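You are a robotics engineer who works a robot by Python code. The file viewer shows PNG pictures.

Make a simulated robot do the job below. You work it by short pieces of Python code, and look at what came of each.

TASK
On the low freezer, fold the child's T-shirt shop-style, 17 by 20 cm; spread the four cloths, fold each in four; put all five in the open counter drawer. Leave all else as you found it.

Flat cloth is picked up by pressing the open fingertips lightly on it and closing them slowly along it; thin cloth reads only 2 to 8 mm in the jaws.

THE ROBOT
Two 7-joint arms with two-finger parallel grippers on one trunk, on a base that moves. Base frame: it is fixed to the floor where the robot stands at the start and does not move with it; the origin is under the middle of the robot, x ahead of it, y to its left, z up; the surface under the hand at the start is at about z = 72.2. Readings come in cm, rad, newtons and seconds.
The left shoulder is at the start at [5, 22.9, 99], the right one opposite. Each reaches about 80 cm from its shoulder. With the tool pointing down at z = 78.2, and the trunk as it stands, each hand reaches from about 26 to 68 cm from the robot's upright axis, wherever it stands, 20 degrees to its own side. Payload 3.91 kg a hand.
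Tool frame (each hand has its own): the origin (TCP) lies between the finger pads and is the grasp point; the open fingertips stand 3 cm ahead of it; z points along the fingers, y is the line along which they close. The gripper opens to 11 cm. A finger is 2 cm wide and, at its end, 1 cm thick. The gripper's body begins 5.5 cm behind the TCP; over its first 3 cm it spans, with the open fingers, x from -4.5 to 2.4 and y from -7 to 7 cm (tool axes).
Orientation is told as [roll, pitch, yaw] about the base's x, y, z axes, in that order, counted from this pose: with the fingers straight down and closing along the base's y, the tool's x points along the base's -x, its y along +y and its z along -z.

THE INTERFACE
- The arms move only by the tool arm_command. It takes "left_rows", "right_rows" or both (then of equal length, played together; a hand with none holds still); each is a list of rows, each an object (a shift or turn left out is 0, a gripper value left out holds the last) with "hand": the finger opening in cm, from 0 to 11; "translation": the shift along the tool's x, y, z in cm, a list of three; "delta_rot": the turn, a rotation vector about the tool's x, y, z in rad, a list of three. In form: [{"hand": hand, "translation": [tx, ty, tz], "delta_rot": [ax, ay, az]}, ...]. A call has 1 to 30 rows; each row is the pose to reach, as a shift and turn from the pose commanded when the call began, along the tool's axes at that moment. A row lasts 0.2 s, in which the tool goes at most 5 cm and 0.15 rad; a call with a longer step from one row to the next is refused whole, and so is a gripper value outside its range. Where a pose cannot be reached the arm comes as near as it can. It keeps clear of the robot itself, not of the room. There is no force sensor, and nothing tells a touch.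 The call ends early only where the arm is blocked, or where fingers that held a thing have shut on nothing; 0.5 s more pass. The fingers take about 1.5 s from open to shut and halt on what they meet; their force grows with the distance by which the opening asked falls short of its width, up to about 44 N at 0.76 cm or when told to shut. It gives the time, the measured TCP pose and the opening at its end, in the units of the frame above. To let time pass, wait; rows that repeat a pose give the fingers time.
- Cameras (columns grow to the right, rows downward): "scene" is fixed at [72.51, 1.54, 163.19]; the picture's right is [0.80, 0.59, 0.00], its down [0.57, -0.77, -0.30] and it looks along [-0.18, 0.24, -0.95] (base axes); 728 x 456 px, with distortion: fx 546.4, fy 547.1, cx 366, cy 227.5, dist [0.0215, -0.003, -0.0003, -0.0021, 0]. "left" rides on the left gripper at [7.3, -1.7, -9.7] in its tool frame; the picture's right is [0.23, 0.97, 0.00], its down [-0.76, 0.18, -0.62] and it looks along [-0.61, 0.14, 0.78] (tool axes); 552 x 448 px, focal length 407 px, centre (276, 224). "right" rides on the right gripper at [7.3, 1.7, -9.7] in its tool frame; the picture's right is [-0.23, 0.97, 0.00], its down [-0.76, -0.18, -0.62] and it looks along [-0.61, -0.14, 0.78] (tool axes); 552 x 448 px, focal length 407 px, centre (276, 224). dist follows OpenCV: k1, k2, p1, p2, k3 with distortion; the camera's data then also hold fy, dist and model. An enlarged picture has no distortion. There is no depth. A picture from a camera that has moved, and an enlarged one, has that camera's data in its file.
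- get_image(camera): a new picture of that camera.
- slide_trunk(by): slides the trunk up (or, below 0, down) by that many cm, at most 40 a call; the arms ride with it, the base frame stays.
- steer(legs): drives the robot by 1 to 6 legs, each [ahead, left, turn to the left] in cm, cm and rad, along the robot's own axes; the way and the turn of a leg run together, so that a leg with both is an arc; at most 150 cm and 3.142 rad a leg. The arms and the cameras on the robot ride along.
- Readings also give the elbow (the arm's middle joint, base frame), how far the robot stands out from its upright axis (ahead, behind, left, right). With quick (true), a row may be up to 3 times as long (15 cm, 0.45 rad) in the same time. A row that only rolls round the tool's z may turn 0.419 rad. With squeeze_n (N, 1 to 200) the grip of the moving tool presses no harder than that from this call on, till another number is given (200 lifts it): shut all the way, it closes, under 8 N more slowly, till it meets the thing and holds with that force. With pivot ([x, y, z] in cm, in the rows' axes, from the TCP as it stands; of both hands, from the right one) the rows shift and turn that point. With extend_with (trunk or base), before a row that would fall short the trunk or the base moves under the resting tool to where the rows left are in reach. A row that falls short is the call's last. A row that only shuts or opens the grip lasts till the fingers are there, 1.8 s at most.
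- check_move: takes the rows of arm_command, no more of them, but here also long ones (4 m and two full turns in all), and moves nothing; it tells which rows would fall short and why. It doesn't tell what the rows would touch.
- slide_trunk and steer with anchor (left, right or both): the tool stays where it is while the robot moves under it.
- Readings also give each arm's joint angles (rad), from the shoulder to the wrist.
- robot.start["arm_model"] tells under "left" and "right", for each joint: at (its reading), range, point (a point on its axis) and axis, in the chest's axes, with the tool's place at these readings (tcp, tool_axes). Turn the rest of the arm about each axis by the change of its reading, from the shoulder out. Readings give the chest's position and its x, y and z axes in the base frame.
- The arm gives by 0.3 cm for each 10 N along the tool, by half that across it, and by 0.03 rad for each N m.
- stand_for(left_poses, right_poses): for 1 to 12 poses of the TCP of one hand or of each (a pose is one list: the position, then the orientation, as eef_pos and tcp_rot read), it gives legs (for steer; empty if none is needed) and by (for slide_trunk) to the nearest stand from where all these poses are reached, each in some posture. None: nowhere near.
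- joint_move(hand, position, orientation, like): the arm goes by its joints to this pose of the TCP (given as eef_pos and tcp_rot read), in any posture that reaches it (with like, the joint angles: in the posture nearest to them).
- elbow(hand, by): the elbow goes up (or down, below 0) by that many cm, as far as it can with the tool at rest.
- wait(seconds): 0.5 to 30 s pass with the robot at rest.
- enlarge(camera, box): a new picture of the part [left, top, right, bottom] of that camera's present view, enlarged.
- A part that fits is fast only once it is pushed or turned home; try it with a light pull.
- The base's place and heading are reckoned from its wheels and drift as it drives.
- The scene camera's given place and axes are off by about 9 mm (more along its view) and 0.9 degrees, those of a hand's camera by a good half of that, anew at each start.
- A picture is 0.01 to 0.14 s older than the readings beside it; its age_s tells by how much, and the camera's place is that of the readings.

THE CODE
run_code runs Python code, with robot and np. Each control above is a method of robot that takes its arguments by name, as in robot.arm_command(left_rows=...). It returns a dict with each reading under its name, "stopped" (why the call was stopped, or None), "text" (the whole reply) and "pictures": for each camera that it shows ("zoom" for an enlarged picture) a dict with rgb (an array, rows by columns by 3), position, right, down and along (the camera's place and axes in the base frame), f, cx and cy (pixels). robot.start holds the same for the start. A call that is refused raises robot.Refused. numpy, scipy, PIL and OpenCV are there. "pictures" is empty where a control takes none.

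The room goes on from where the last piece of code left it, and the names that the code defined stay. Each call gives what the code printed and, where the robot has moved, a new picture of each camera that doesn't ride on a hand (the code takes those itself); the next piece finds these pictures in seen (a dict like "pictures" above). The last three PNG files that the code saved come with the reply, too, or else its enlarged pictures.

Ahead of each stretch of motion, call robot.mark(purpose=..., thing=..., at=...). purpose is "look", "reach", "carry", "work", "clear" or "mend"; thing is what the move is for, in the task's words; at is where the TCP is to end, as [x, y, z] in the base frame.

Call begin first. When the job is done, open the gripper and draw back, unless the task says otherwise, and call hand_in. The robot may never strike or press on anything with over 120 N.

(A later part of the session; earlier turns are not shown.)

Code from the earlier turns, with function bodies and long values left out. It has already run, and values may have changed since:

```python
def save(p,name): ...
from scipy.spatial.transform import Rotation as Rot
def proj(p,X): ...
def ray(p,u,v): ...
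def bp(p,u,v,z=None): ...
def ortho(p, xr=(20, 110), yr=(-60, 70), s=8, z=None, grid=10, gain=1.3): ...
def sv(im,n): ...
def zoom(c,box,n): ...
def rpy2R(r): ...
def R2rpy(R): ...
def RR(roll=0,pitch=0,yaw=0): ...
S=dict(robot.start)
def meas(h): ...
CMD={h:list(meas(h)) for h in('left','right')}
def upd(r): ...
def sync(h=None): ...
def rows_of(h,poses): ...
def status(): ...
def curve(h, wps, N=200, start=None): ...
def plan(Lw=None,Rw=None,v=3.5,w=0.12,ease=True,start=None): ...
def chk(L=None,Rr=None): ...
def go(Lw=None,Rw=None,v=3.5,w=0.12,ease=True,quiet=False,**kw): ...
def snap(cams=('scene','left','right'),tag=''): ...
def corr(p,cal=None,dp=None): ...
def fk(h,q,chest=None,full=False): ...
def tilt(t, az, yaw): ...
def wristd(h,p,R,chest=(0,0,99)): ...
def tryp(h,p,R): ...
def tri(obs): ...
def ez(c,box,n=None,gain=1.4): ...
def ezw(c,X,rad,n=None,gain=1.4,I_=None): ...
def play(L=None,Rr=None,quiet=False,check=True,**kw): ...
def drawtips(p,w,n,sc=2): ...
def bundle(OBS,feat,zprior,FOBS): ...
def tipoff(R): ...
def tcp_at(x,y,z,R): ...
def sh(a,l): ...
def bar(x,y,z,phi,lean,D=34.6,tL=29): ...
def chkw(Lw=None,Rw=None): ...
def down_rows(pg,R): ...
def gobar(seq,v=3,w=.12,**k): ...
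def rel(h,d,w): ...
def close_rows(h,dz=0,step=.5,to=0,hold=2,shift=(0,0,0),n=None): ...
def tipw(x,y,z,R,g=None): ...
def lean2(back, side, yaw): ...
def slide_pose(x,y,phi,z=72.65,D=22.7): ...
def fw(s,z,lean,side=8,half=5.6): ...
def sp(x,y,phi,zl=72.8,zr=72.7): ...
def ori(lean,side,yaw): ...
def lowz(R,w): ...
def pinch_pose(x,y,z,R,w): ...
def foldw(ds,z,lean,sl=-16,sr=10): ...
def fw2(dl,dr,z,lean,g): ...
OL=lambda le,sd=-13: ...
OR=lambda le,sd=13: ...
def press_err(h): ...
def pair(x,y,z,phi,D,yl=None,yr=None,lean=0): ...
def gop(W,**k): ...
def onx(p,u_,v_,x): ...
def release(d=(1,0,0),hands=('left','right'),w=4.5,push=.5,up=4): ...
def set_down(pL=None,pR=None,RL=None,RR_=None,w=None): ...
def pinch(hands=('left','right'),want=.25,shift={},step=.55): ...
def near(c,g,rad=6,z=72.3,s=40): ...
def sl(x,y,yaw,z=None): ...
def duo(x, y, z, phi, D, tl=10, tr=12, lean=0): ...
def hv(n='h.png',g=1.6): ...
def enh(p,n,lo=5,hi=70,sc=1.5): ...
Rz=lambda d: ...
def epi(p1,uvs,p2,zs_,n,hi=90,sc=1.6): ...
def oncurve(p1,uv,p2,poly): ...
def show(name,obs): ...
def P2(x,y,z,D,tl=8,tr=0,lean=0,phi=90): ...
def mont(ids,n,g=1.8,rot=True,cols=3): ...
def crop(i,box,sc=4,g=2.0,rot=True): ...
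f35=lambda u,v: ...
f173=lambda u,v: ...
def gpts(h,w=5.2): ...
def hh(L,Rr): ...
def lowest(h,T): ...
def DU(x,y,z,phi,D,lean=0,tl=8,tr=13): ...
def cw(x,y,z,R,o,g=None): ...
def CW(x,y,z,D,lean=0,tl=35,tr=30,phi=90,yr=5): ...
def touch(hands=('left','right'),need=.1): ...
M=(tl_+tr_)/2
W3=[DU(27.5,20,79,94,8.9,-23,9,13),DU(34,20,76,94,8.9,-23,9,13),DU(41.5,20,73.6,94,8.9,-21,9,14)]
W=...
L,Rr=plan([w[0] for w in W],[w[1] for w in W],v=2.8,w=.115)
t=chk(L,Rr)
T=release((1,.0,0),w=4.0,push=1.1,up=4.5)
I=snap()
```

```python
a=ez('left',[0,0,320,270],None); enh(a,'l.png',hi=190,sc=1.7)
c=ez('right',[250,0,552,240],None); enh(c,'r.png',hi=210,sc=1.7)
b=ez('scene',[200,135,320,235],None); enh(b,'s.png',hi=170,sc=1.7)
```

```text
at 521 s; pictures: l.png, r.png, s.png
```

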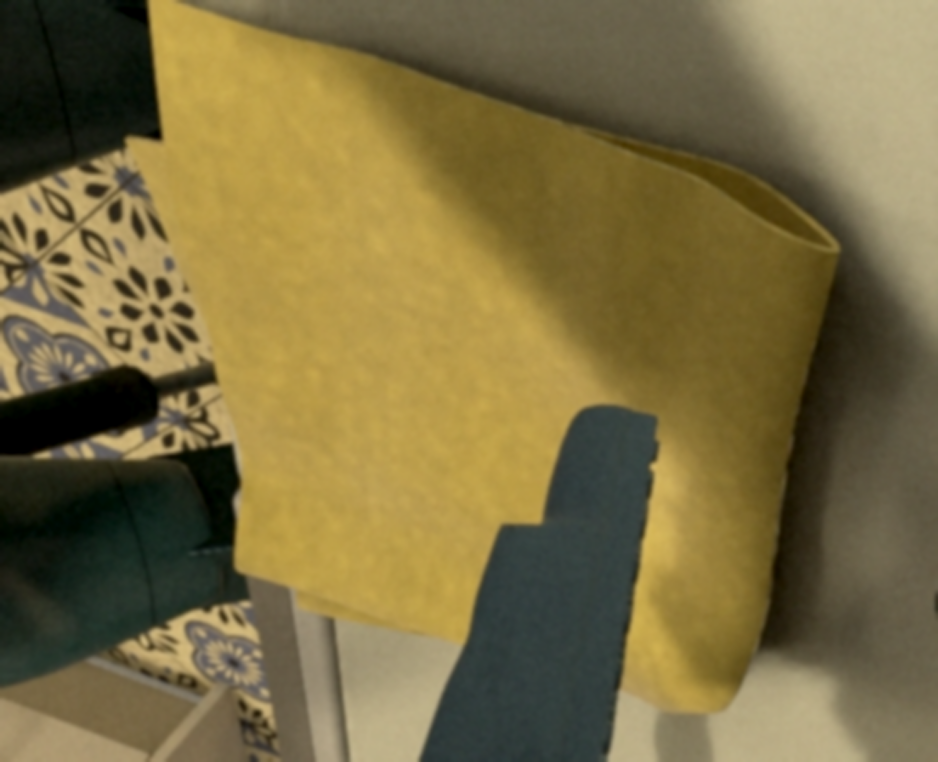

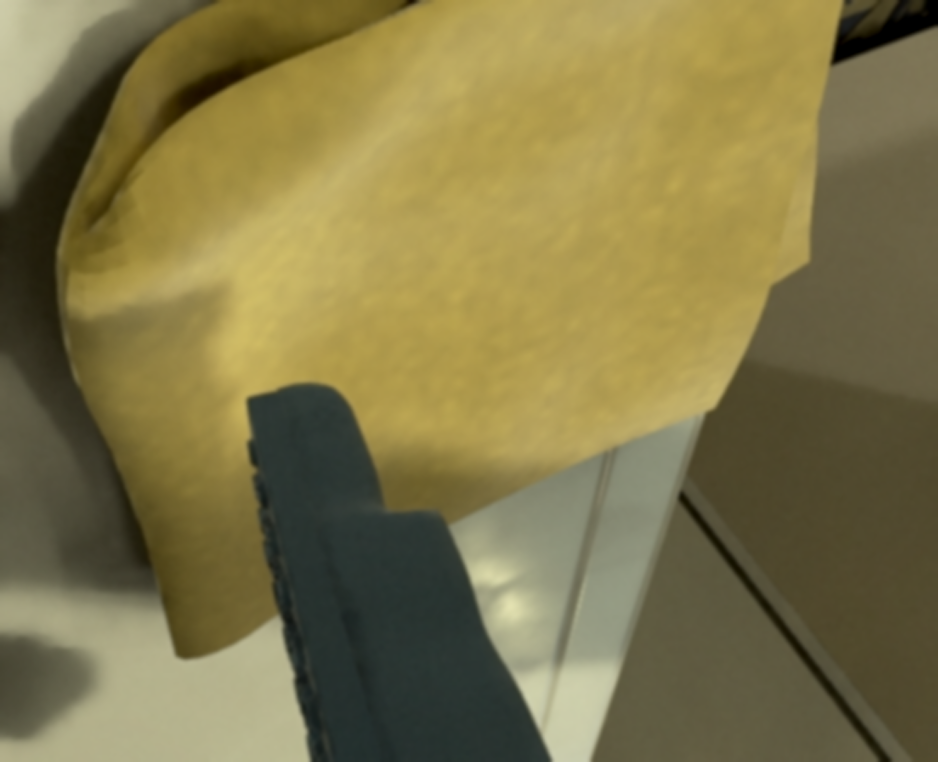

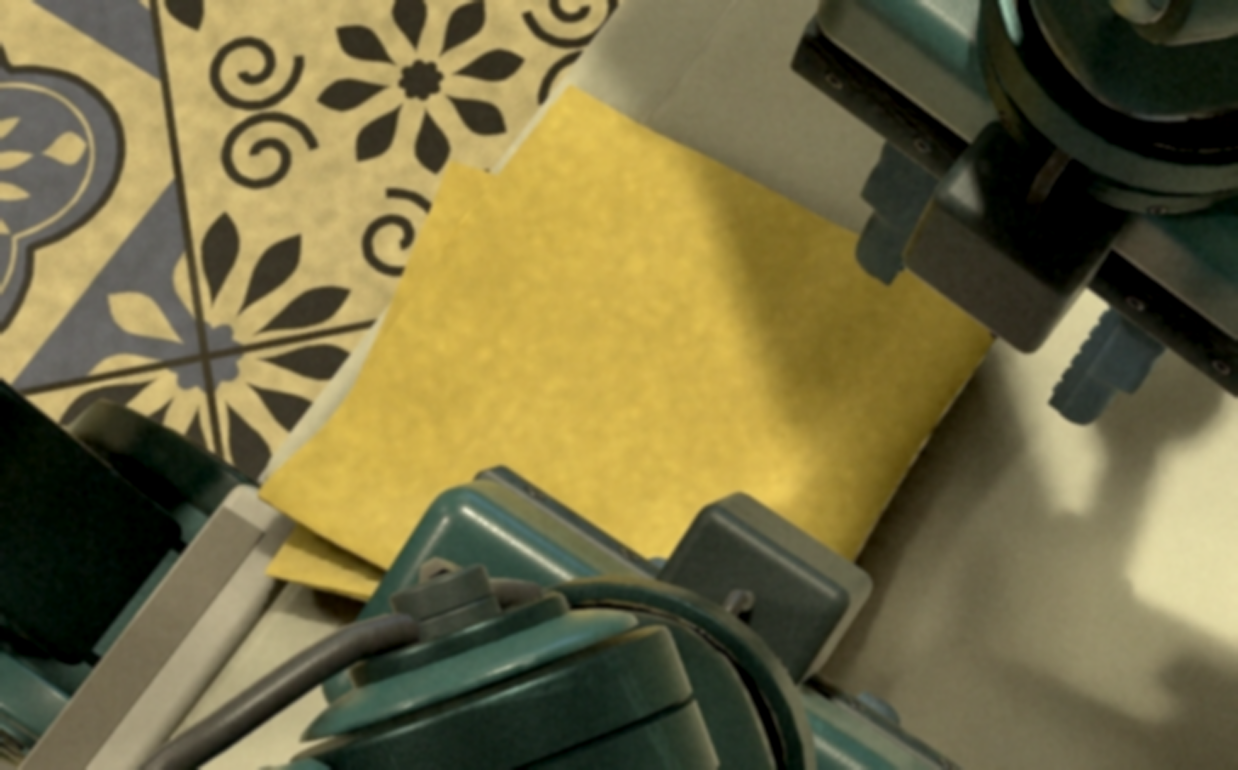

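```python
sync()
Rp=RR(0,0,4); pP=pinch_pose(38.8,19.0,72.85,Rp,6.5)
Lw=[(np.array([42.5,23,81.5]),RR(0,0,-42),5.5),(pP+[0,0,3.5],RR(0,0,-2),6.5),(pP+[0,0,1.0],Rp,6.5)]
Rw=[tipw(46,7,81,tilt(25,90,92),4),tipw(45,1,84,tilt(35,85,88),4),tipw(44.5,0,85,tilt(38,85,88),4)]
L,Rr=plan(Lw,Rw,v=3,w=.13)
L+=down_rows(pP,Rp); Rr+=[Rr[-1]]*2
t=chk(L,Rr); print(t,len(L),hh(L,Rr).min(),lowest('right',Rr).min())
if 'every row' in t:
    robot.mark(purpose='reach',thing='yellow cloth',at=list(np.round(pP,1)))
    play(L,Rr); print(press_err('left'))
    I=snap(); hv('h.png',1.4)
    b=ezw('scene',[63,46,73],13,'s.png',1.4)
```

```text
every row is in reach 16 5.1 77.4
  left pos [38.81 19.01 75.79] rpy [-0.1 -0.   4. ] w 6.53 err [ 0.01  0.01 -0.01] aerr 0.001 elb [23.2, 44.3, 99.59]
  right pos [44.28 -1.82 87.36] rpy [ -2.1 -38.   88.7] w 4.03 err [-0.06 -0.01  0.04] aerr 0.003 elb [36.8, -37.61, 119.01]
  t 524.7 chest [3.84, -3.68, 111.04] base [4.17, -3.47, 0.001]
-0.009999999999990905
at 525 s; pictures: scene, h.png, s.png
```

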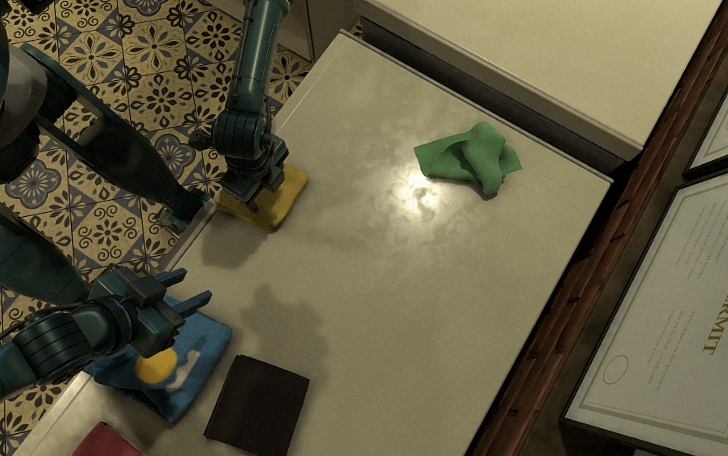

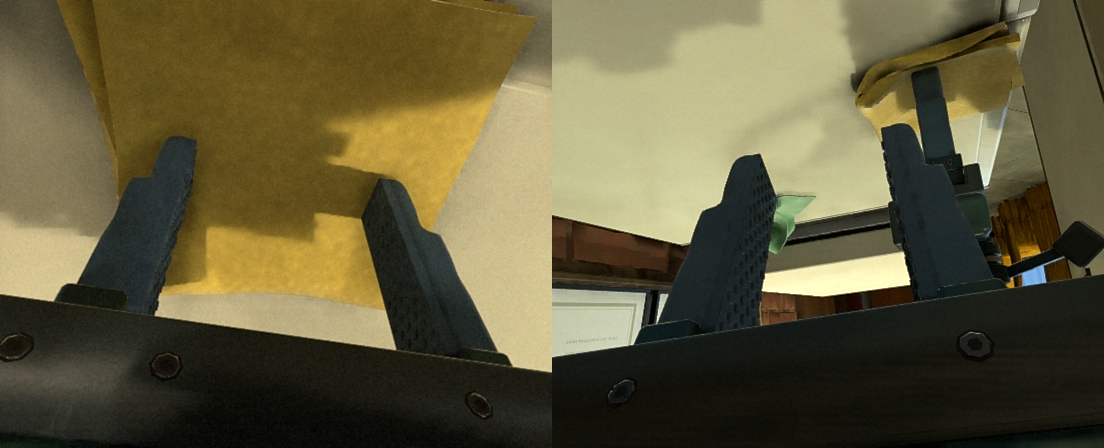

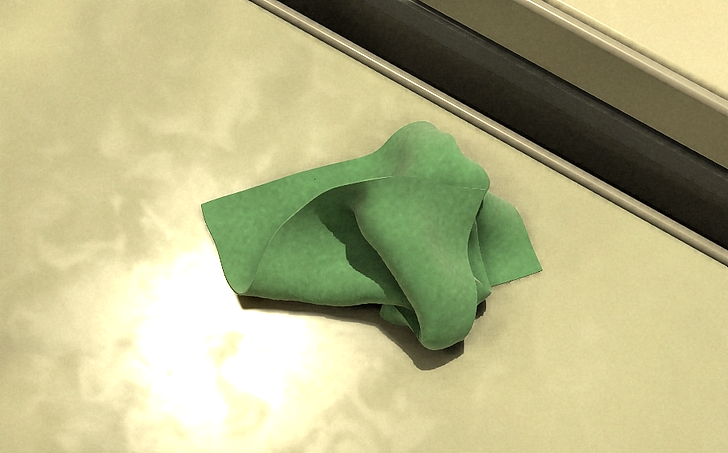

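```python
c=ez('right',[290,10,490,160],None); enh(c,'r.png',hi=170,sc=1.6)
play([rel('left',[0,0,-.3],None)],None,quiet=True); touch(('left',),.12); print(press_err('left'),CMD['left'][0])
p0=CMD['left'][0]
robot.mark(purpose='carry',thing='yellow cloth',at=list(np.round(p0+[-4.5,18.7,0],1)))
go([(p0+[0,3,0],Rp),(p0+[-1.2,11,0],Rp),(p0+[-4.4,18.7,0],Rp)],None,v=2.2); print(press_err('left'))
I=snap(); hv('h.png',1.4)
sv(ortho(corr(I['scene']),(22,48),(24,52),s=26,z=72.9,grid=2,gain=1.5),'o.png')
```

```text
0.21999999999999886 [38.8 19.  75.5]
  left pos [34.43 37.62 75.68] rpy [ 0.1 -0.2  3.9] w 6.52 err [ 0.03 -0.08  0.18] aerr 0.005 elb [11.22, 50.1, 109.21]
  right pos [44.29 -1.84 87.35] rpy [ -2.1 -38.   88.7] w 4.03 err [-0.05 -0.03  0.03] aerr 0.003 elb [36.8, -37.61, 119.01]
  t 527.7 chest [3.82, -3.72, 111.03] base [4.17, -3.47, 0.001]
0.18000000000000682
at 528 s; pictures: scene, r.png, h.png, o.png
```

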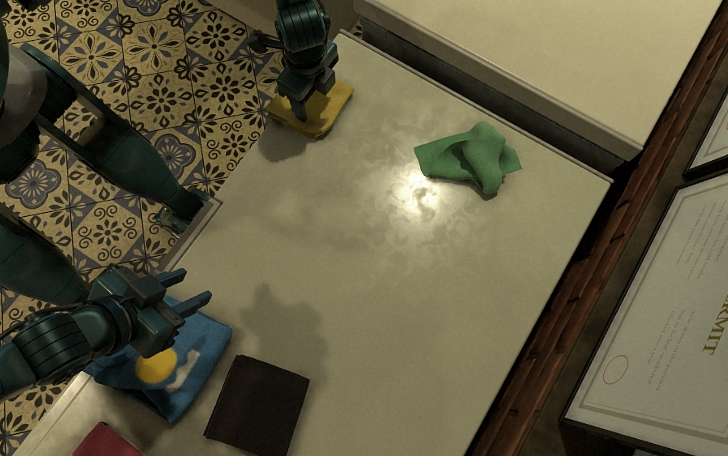

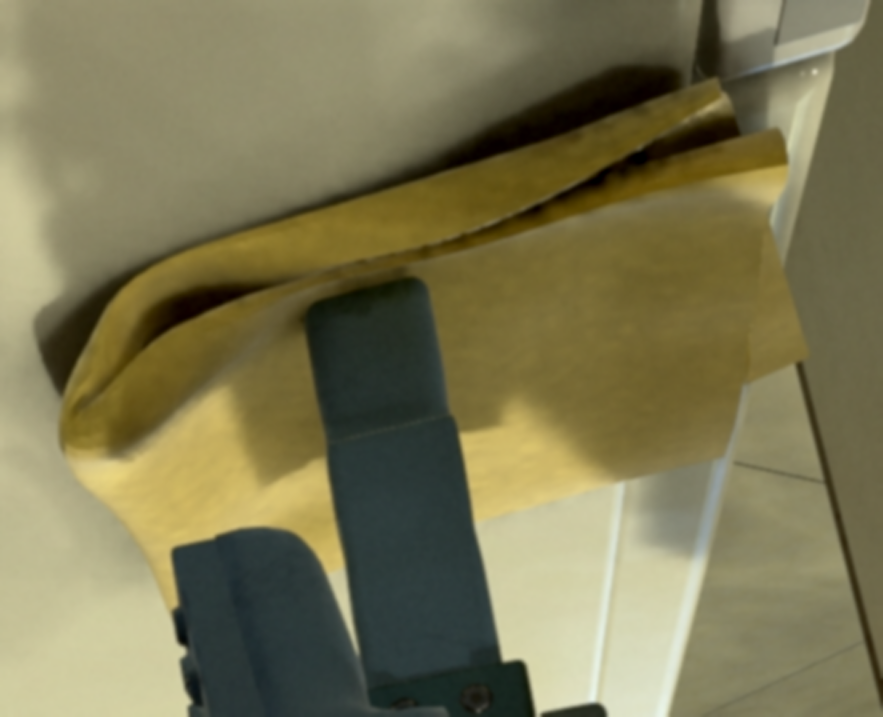

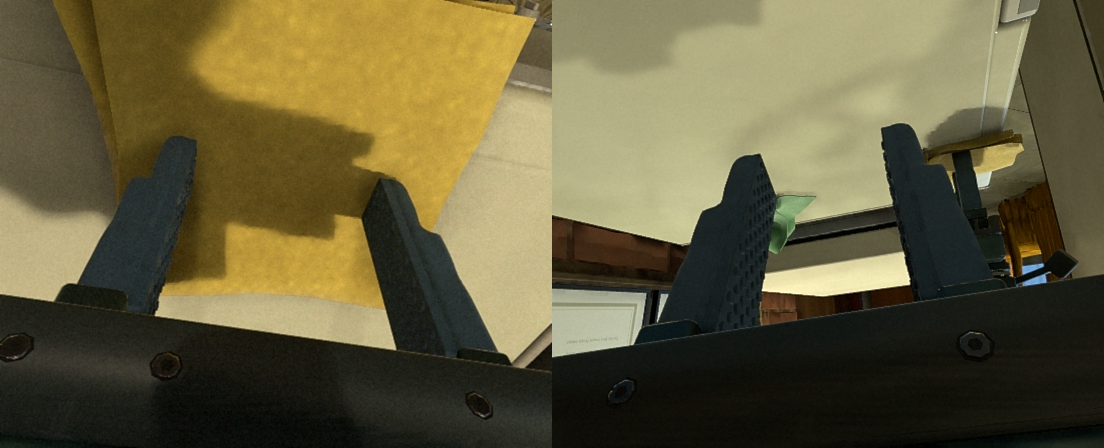

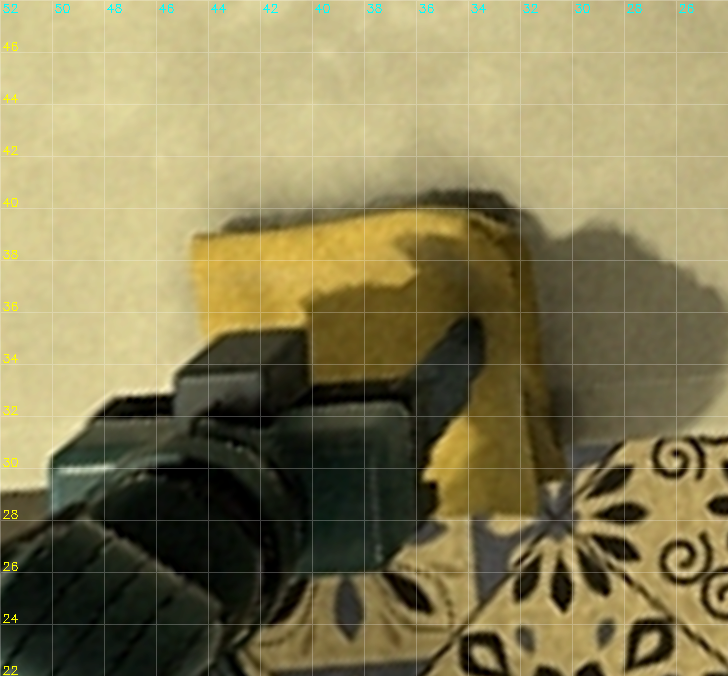

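```python
gG=np.array([57.8,42.4]); RG=tilt(8,10,10); pG=pinch_pose(*gG,72.35,RG,4.6)
p0=CMD['left'][0]
Lw=[(p0+[.5,0,3],Rp,6.3),(np.array([45,40,83]),tilt(4,8,8),5.4),(pG+[-1,0,6],RG,4.6)]
robot.mark(purpose='reach',thing='green cloth',at=list(np.round(pG,1)))
go(Lw,None,v=3.2)
I=snap(); sv(np.clip(I['left']['rgb'][::-1,::-1]*1.5,0,255).astype(np.uint8).repeat(2,0).repeat(2,1),'l.png')
sv(near('left',gG,rad=8),'n.png')
sv(ortho(corr(I['scene']),(22,48),(24,52),s=26,z=72.9,grid=2,gain=1.5),'o.png')
```

```text
left pos [56.36 42.31 81.42] rpy [-0.2 -8.2 10.3] w 4.52 err [-0.04 -0.02  0.02] aerr 0.007 elb [23.99, 45.32, 103.51]
  right pos [44.29 -1.82 87.35] rpy [ -2.1 -38.   88.7] w 4.03 err [-0.05 -0.01  0.03] aerr 0.003 elb [36.8, -37.61, 119.01]
  t 530.3 chest [3.85, -3.68, 110.95] base [4.17, -3.47, 0.001]
at 530 s; pictures: scene, l.png, n.png, o.png
```

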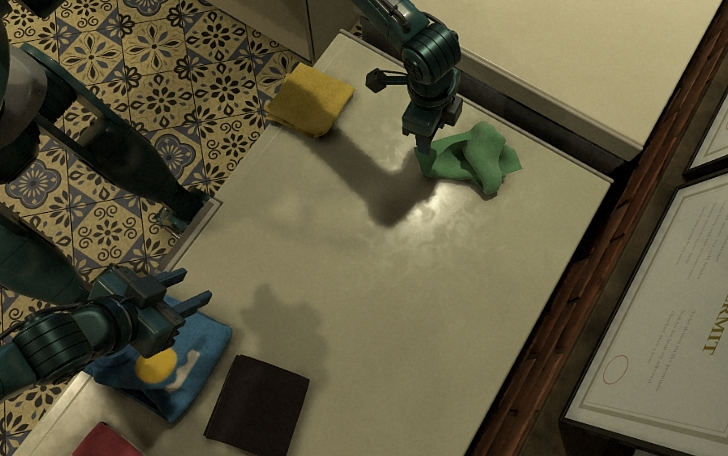

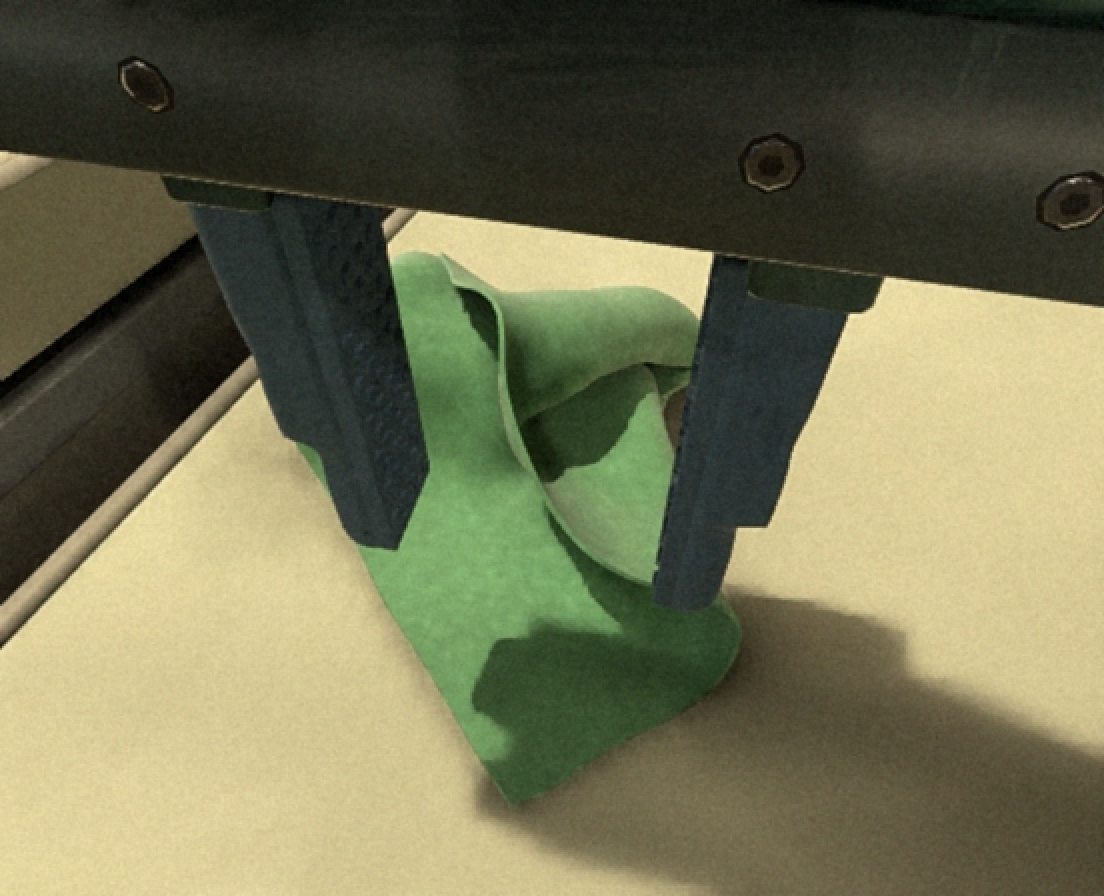

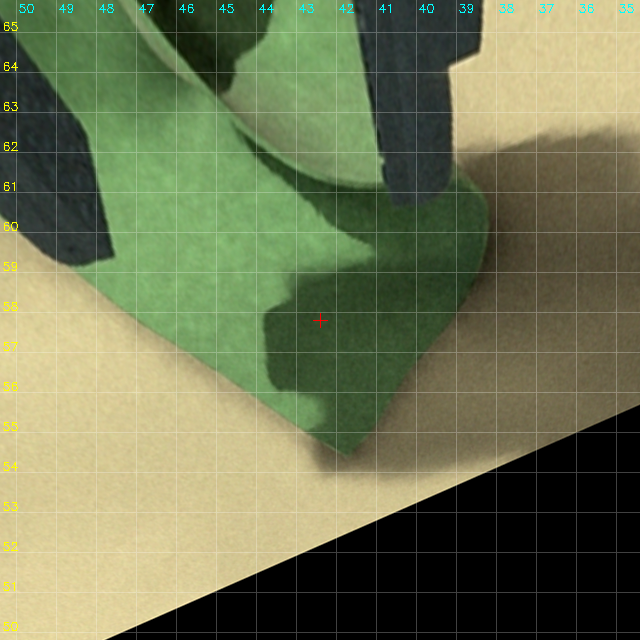

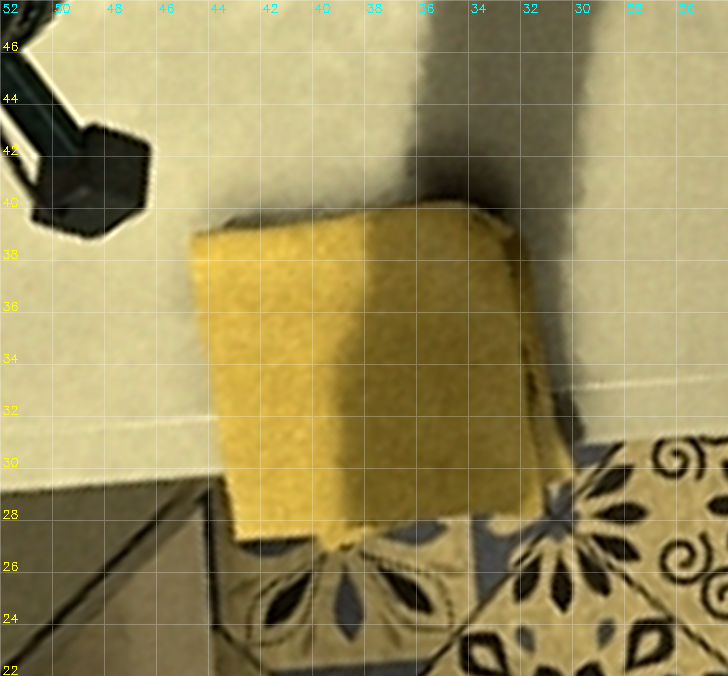

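```python
sync()
gG=np.array([57.85,42.6]); RG=RR(0,0,10); pG=pinch_pose(*gG,72.3,RG,4.8)
L,_=plan([(pG+[-.6,0,3],tilt(3,10,10),4.8),(pG+[0,0,.9],RG,4.8)],None,v=2.5); L+=down_rows(pG,RG)
robot.mark(purpose='reach',thing='green cloth',at=list(np.round(pG,1)))
play(L,None,quiet=True); touch(('left',))
ok=pinch(('left',)); print(ok)
I=snap(); a=ez('left',[150,60,420,300],None); enh(a,'l.png',hi=170,sc=1.5)
```

```text
left press 0.26 dz 0.01 z 75.51
  left pos [57.86 42.67 75.52] rpy [ 0.  -0.3  9.7] w 0.2 err [0.01 0.07 0.26] aerr 0.007 elb [28.49, 41.1, 100.91]
  right pos [44.26 -1.85 87.37] rpy [ -2.1 -38.   88.7] w 4.03 err [-0.03 -0.03  0.02] aerr 0.000 elb [36.8, -37.61, 119.01]
  t 536.4 chest [3.8, -3.72, 110.95] base [4.17, -3.47, 0.001]
True
at 536 s; pictures: scene, l.png
```

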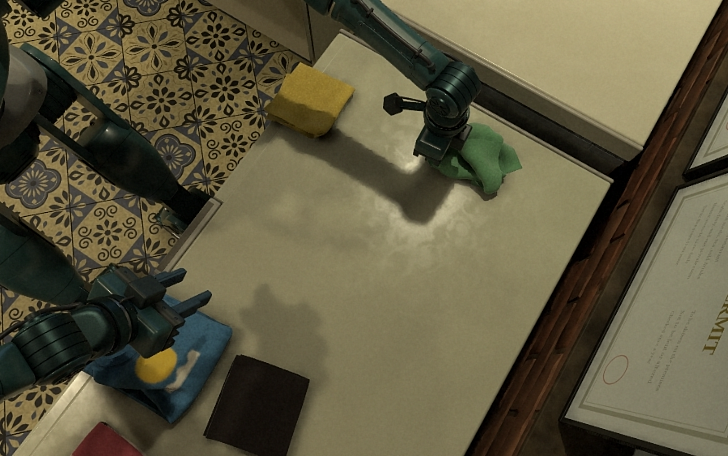

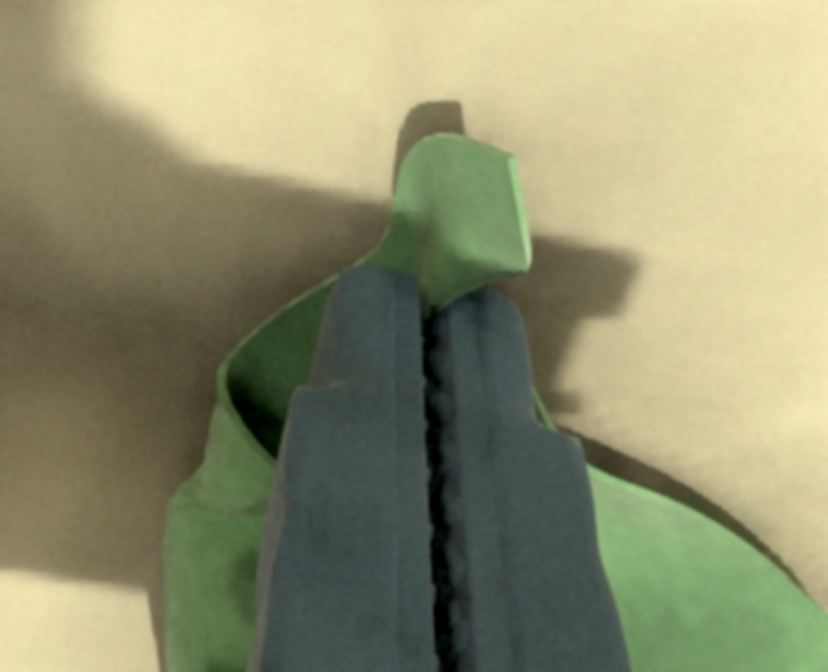

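```python
Lw=[tipw(58,42,82,RR(0,0,10)),tipw(55,33,100,RR(0,0,8)),tipw(47,18,115.5,tilt(8,0,5))]
Rw=[tipw(45.5,0,86,tilt(45,88,89),4),tipw(47,0,88.5,tilt(56,90,90),4),tipw(48,1,90,tilt(64,92,92),4)]
L,Rr=plan(Lw,Rw,v=3.3,w=.12); t=chk(L,Rr); print(t,len(L),hh(L,Rr).min(),lowest('right',Rr).min())
if 'every row' in t:
    robot.mark(purpose='work',thing='green cloth',at=[46.6,18,118.4])
    play(L,Rr)
    upd(robot.wait(seconds=2.5))
    I=snap(); hv('h.png',1.5)
    b=ezw('scene',[47,18,96],16); enh(b,'s.png',hi=140,sc=1.6)
    print(np.round(S['right_joint angles'],2))
```

```text
every row is in reach 18 27.7 84.4
  left pos [ 46.61  17.98 118.31] rpy [-0.4 -7.6  5.1] w 0.2 err [ 0.02 -0.02 -0.11] aerr 0.008 elb [26.99, 39.81, 125.61]
  right pos [48.1  -1.65 91.27] rpy [ -0.1 -64.1  92. ] w 4.03 err [ 0.01 -0.   -0.02] aerr 0.003 elb [33.79, -44.2, 105.18]
  t 540.5 chest [3.85, -3.68, 111.04] base [4.17, -3.47, 0.001]
[ 1.35  0.67 -1.65  1.75 -0.81  0.54  2.01]
at 544 s; pictures: scene, h.png, s.png
```

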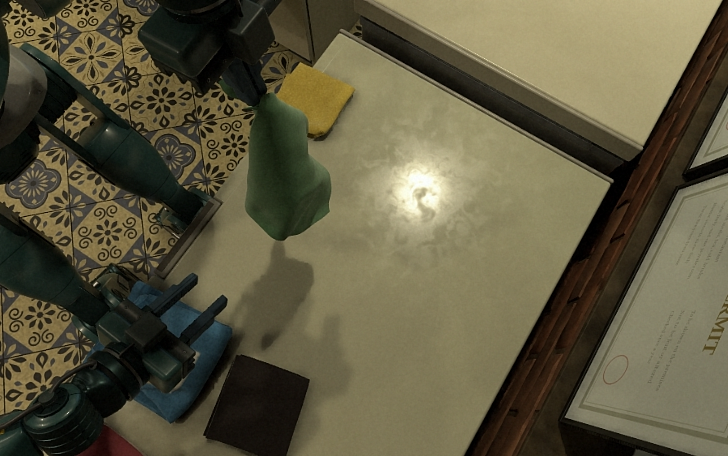

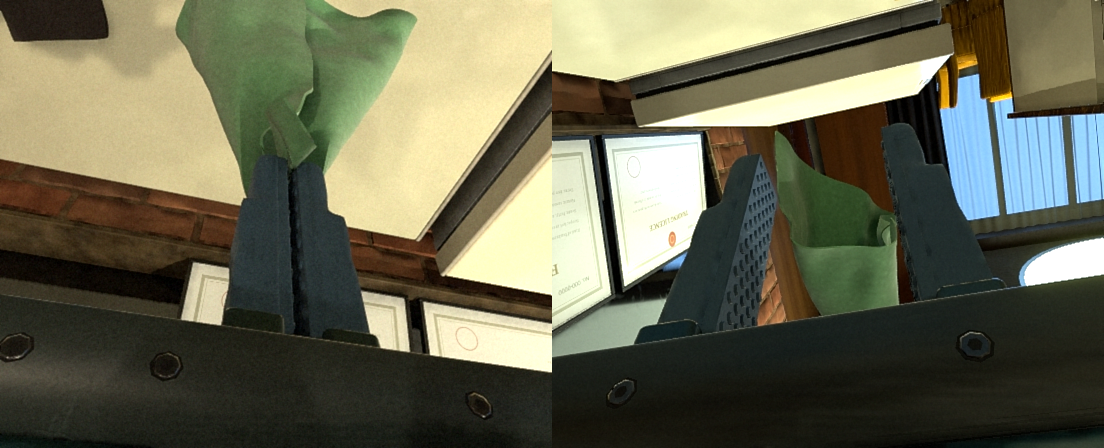

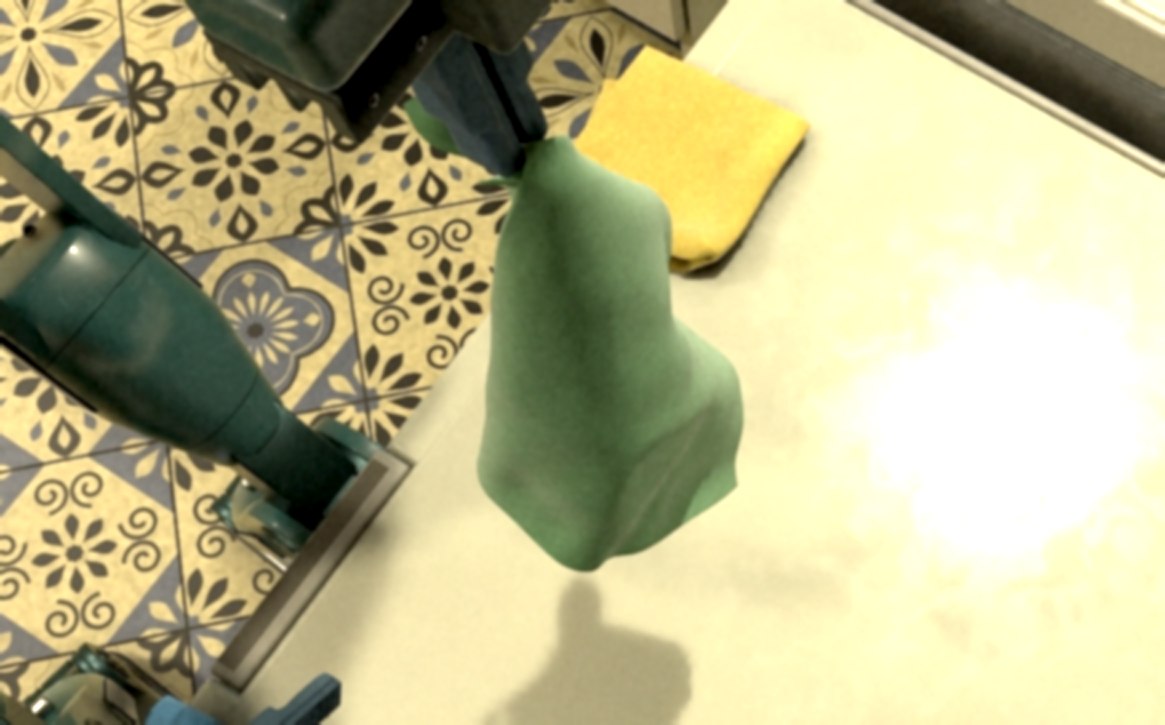

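```python
I=snap()
b=ez('scene',[235,150,345,250],None); enh(b,'s.png',hi=130,sc=1.5)
c=ez('right',[200,110,370,290],None); enh(c,'r.png',hi=110,sc=1.8)
a=ez('left',[160,0,430,200],None); enh(a,'l.png',hi=150,sc=1.5)
```

```text
at 545 s; pictures: s.png, r.png, l.png
```

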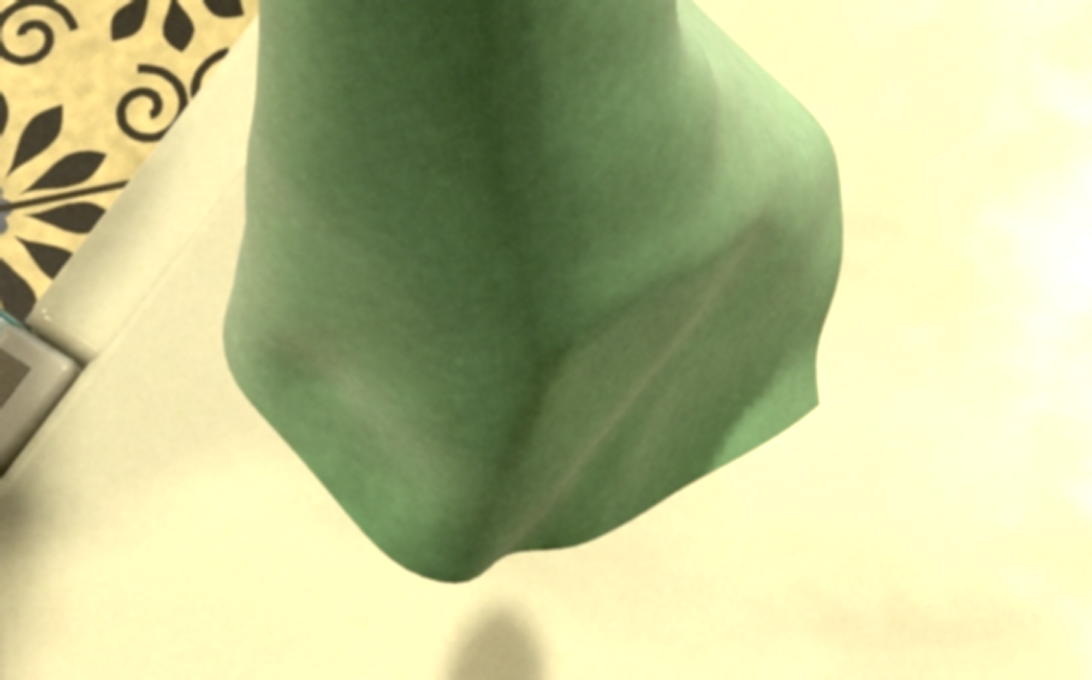

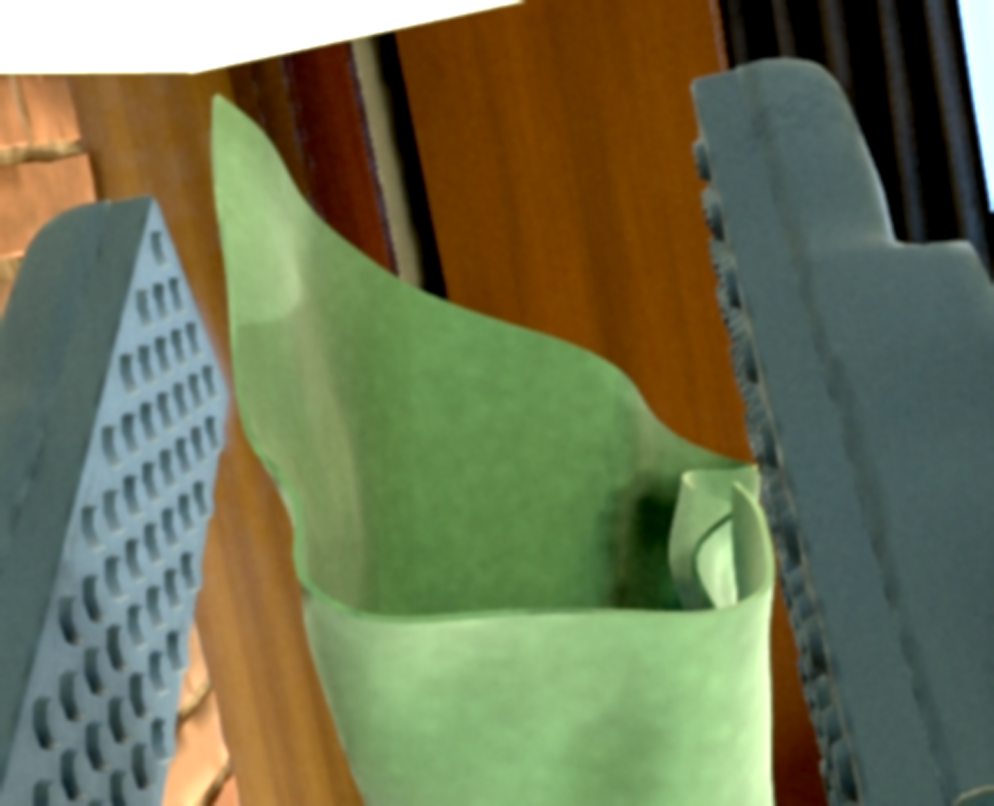

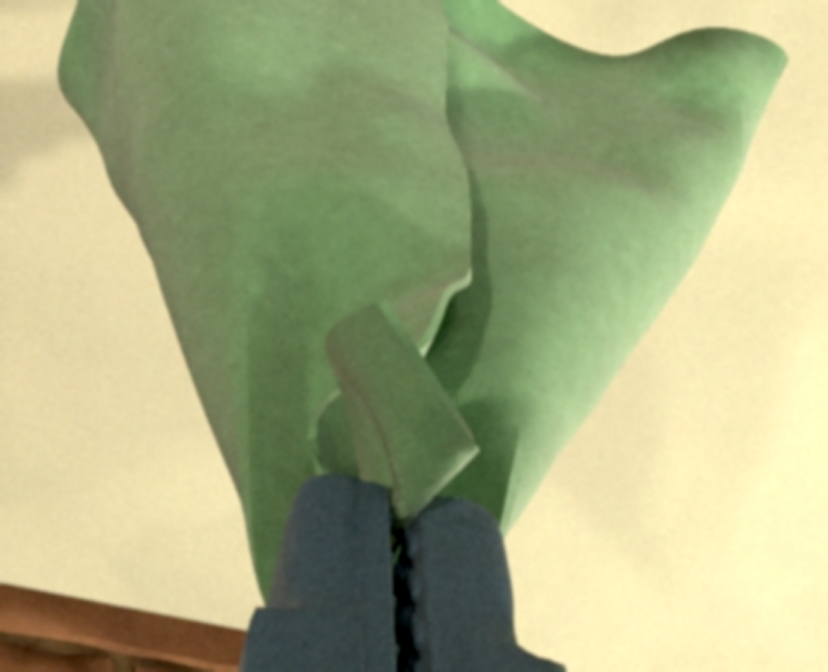

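```python
B_,C_=corr(b),corr(c); pl,Rl=meas('left'); tipL=pl+2.95*Rl[:,2]
X,e=tri([(B_,818/1.5,404/1.5),(C_,217/1.8,95/1.8)]); print(X,e,np.linalg.norm(X-tipL)); Dg=X
s_=lambda P,k:[(u/k,v/k) for u,v in P]
nearE=s_([(217,95),(214,190),(235,340),(245,430),(290,510),(303,590),(370,618),(700,610)],1.8)
farE=s_([(217,95),(260,130),(320,220),(420,290),(600,355),(680,440)],1.8)
for uv in ((760,440),(690,485),(570,547),(505,556),(455,582)): print('near',oncurve(B_,(uv[0]/1.5,uv[1]/1.5),C_,nearE))
for uv in ((817,360),(835,290),(842,220)): print('far',oncurve(B_,(uv[0]/1.5,uv[1]/1.5),C_,farE))
```

```text
[53.45563059 19.71720139 87.68233907] [0.24, 0.24] 28.494334809554456
near (array([53.09, 18.3 , 87.76]), 0.15)
near (array([52.66, 16.58, 87.85]), 0.06)
near (array([52.51, 13.44, 91.16]), 0.0)
near (array([52.23, 12.18, 93.33]), 0.0)
near (array([51.88, 11.15, 93.59]), 0.0)
far (array([53.15, 20.35, 87.97]), 0.0)
far (array([52.74, 21.57, 88.96]), 0.0)
far (array([52.29, 22.48, 90.43]), 0.01)
at 545 s; pictures: none, as the robot has not moved
```

```python
C1_=C_; uv1=(217/1.8,95/1.8)
Rw=[tipw(51.5,7.5,88.5,tilt(82,90,90),3.8),tipw(53.0,17.3,88.6,tilt(97,88,88),3.6)]
_,Rr=plan(None,Rw,v=2.6); t=chk(None,Rr); print(t,len(Rr),lowest('right',Rr))
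if 'every row' in t:
    robot.mark(purpose='reach',thing='green cloth',at=[53.1,18.2,88.5])
    play(None,Rr)
    I=snap(); c=ez('right',[170,90,410,330],None); enh(c,'r.png',hi=130,sc=1.6)
    b=ezw('scene',[53,16,89],8); enh(b,'s.png',hi=140,sc=1.3); print(np.round(S['right_joint angles'],2))
```

```text
every row is in reach 8 [85.7 83.6 81.6 80.3 79.3 78.4 77.5 77.3]
  left pos [ 46.62  17.99 118.31] rpy [-0.4 -7.6  5. ] w 0.2 err [ 0.03 -0.01 -0.11] aerr 0.008 elb [26.99, 39.81, 125.61]
  right pos [52.89 14.37 88.3 ] rpy [-178.5  -83.   -93.6] w 3.73 err [-0.01 -0.    0.06] aerr 0.004 elb [32.0, -26.31, 90.3]
  t 546.9 chest [3.83, -3.68, 111.04] base [4.17, -3.47, 0.001]
[ 0.81  0.05 -1.13  1.05 -0.52  0.7   1.27]
at 547 s; pictures: scene, r.png, s.png
```

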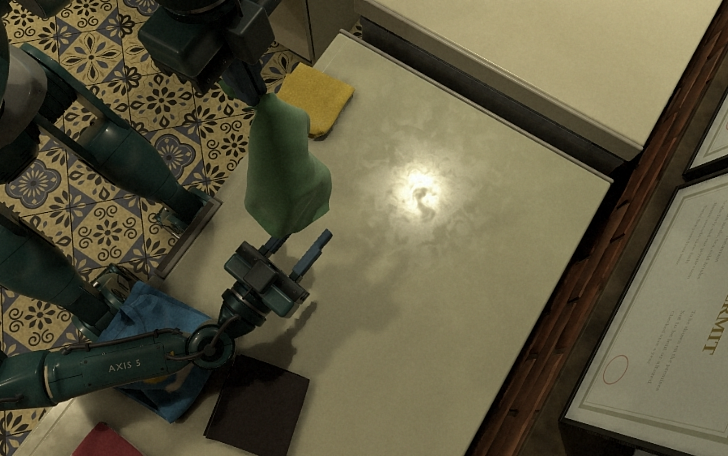

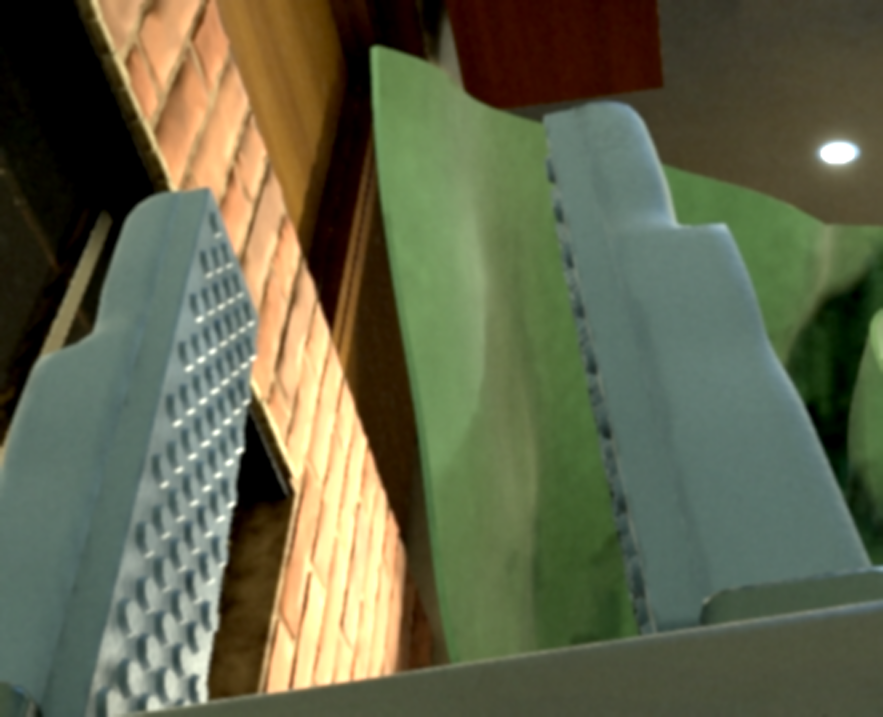

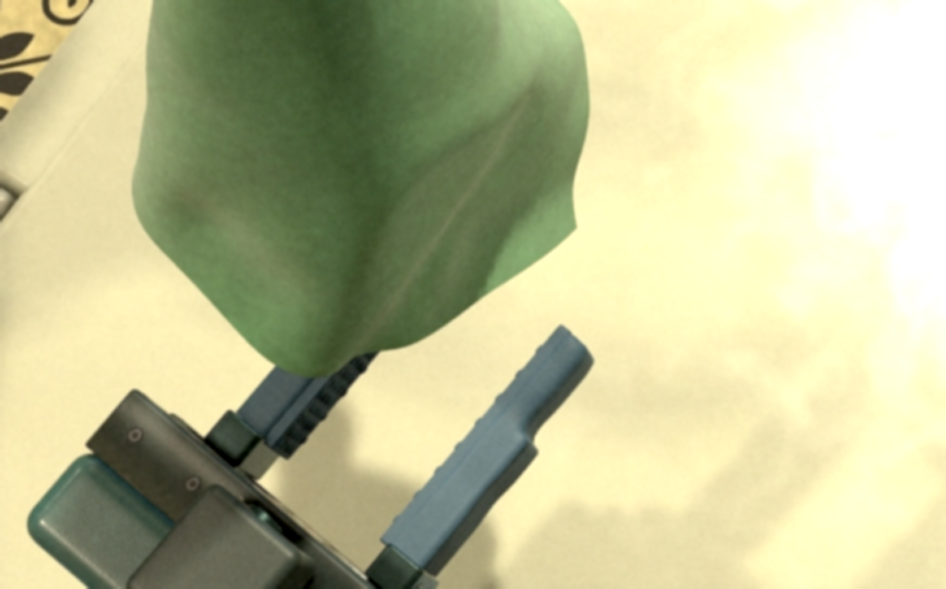

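```python
X,e=tri([(corr(c),373/1.6,46/1.6),(corr(b),577/1.3,228/1.3)]); print(X,e)
X2,e2=tri([(corr(c),373/1.6,46/1.6),(C1_,*uv1)]); print(X2,e2)
pr,Rr_=meas('right'); print(Rr_.T@(X2-pr))
Xg=(X+X2)/2
Rg=tilt(97,90,90)
T_=Xg+np.array([-.35,1.5,1.3]); print(T_)
_,Rr=plan(None,[tipw(*T_,Rg,3.2)],v=2); play(None,Rr)
I=snap(); c=ez('right',[170,90,410,330],None); enh(c,'r.png',hi=130,sc=1.4)
b=ezw('scene',[53,17,89],8); enh(b,'s.png',hi=140,sc=1.2)
```

```text
[53.3353853  19.62299802 87.519983  ] [0.28, 0.28]
[53.1804139  19.88599473 87.7434545 ] [0.07, 0.07]
[ 1.22348119 -0.08543233  5.4144322 ]
[52.9078996  21.25449638 88.93171875]
  left pos [ 46.62  18.   118.31] rpy [-0.4 -7.6  5.1] w 0.2 err [ 0.03  0.   -0.11] aerr 0.008 elb [26.99, 39.81, 125.61]
  right pos [52.89 18.36 88.55] rpy [-178.7  -83.   -91.3] w 3.33 err [-0.02  0.03 -0.02] aerr 0.003 elb [32.59, -22.1, 91.49]
  t 547.9 chest [3.84, -3.68, 111.04] base [4.17, -3.47, 0.001]
at 548 s; pictures: scene, r.png, s.png
```

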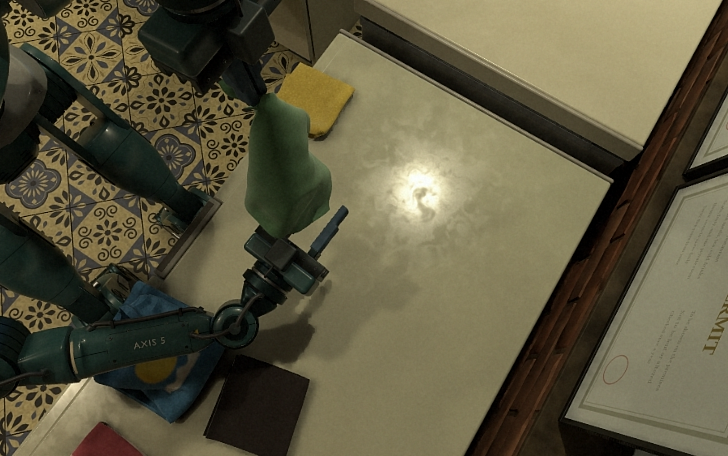

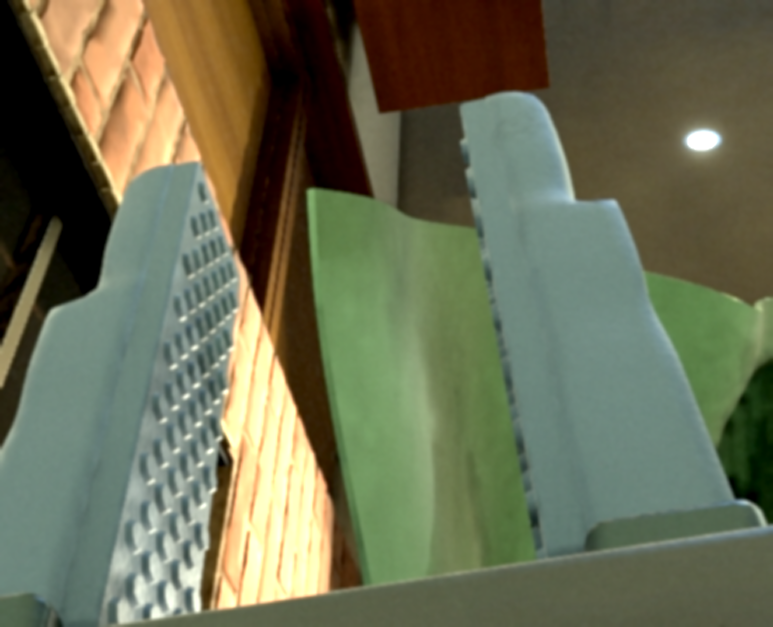

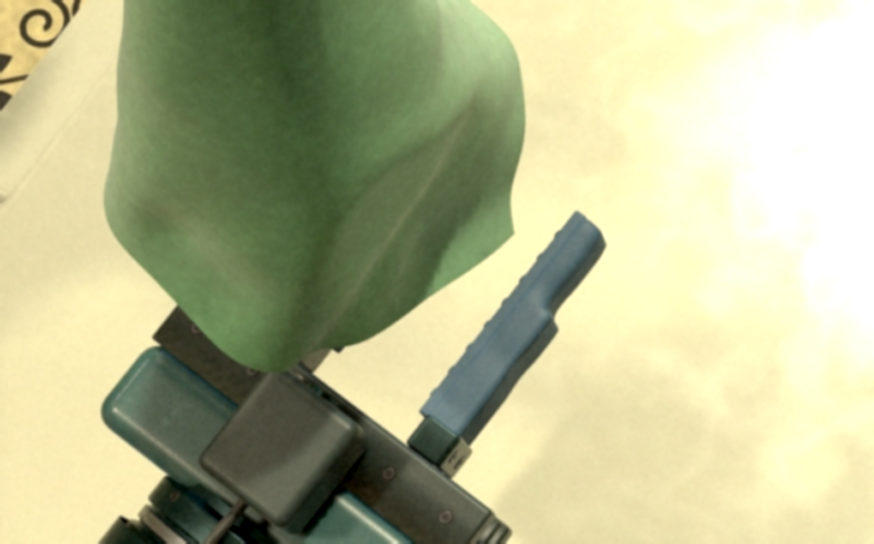

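```python
robot.mark(purpose='work',thing='green cloth',at=[50,1.7,113])
play(None,close_rows('right',step=.7,hold=1))
assert S['right_gripper_width']>.08
Rw=[tipw(52,16,93,tilt(80,90,90)),tipw(51,9,100,tilt(52,90,90)),tipw(50.3,4,106.5,tilt(25,90,90)),tipw(50,2.3,109.5,tilt(8,90,92)),tipw(50,2,110,tilt(6,90,95))]
Lw=[tipw(48.5,23,114,tilt(10,-30,-18)),tipw(50,28,110,tilt(18,-65,-42)),tipw(50.5,26,102,tilt(28,-82,-64)),tipw(50.3,17,93,tilt(42,-88,-82)),tipw(50.2,11,88,tilt(50,-88,-88))]
L,Rr=plan(Lw,Rw,v=3,w=.12)
print(np.round([np.linalg.norm(a_[0]+2.95*a_[1][:,2]-b_[0]-2.95*b_[1][:,2]) for a_,b_ in zip(L,Rr)],1))
p,R,_=L[-1]
L+= [(p,R,1.5),(p+[0,.3,.3],R,3.)]; Rr+=[Rr[-1]]*2
L2,_=plan([tipw(49.5,18,90.5,tilt(62,-88,-88),3.3)],None,v=2.8,start={'left':(L[-1][0],R,3.)})
L+=L2; Rr+=[Rr[-1]]*len(L2)
t=chk(L,Rr); print(t,len(L),hh(L,Rr).min())
if 'every row' in t:
    play(L,Rr)
    upd(robot.wait(seconds=1.5))
    I=snap(); hv('h.png',1.5)
    b=ezw('scene',[50,4,92],15); enh(b,'s.png',hi=150,sc=1.3)
    print(np.round(S['right_joint angles'],2),S["right joints allow a turn about the tool's z of"])
```

```text
left pos [ 46.62  18.   118.31] rpy [-0.4 -7.6  5.1] w 0.2 err [ 0.03  0.   -0.11] aerr 0.008 elb [26.99, 39.81, 125.61]
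  right pos [52.91 18.36 88.56] rpy [-178.9  -83.   -91.1] w 0.2 err [ 0.    0.03 -0.01] aerr 0.002 elb [32.59, -22.1, 91.49]
  t 554.9 chest [3.84, -3.68, 111.04] base [4.17, -3.47, 0.001]
[26.9 25.4 23.9 22.6 21.7 21.3 21.4 21.5 21.3 21.3 21.6 22.3 22.5 22.3 22.  21.9 22.3 22.8 23.5 23.8]
every row is in reach 26 17.2
  left pos [49.33 20.64 91.8 ] rpy [  0.  -61.9 -88. ] w 3.29 err [-0.08  0.04 -0.08] aerr 0.001 elb [21.08, 47.5, 107.01]
  right pos [ 50.01   1.61 112.91] rpy [-0.5 -6.  95.1] w 0.2 err [ 0.01 -0.08 -0.02] aerr 0.002 elb [32.6, -24.91, 130.79]
  t 561.1 chest [3.86, -3.69, 110.89] base [4.17, -3.47, 0.001]
[ 2.3   0.   -1.99  1.17 -0.7   1.47  2.48] [0.873, -5.585]
at 564 s; pictures: scene, h.png, s.png
```

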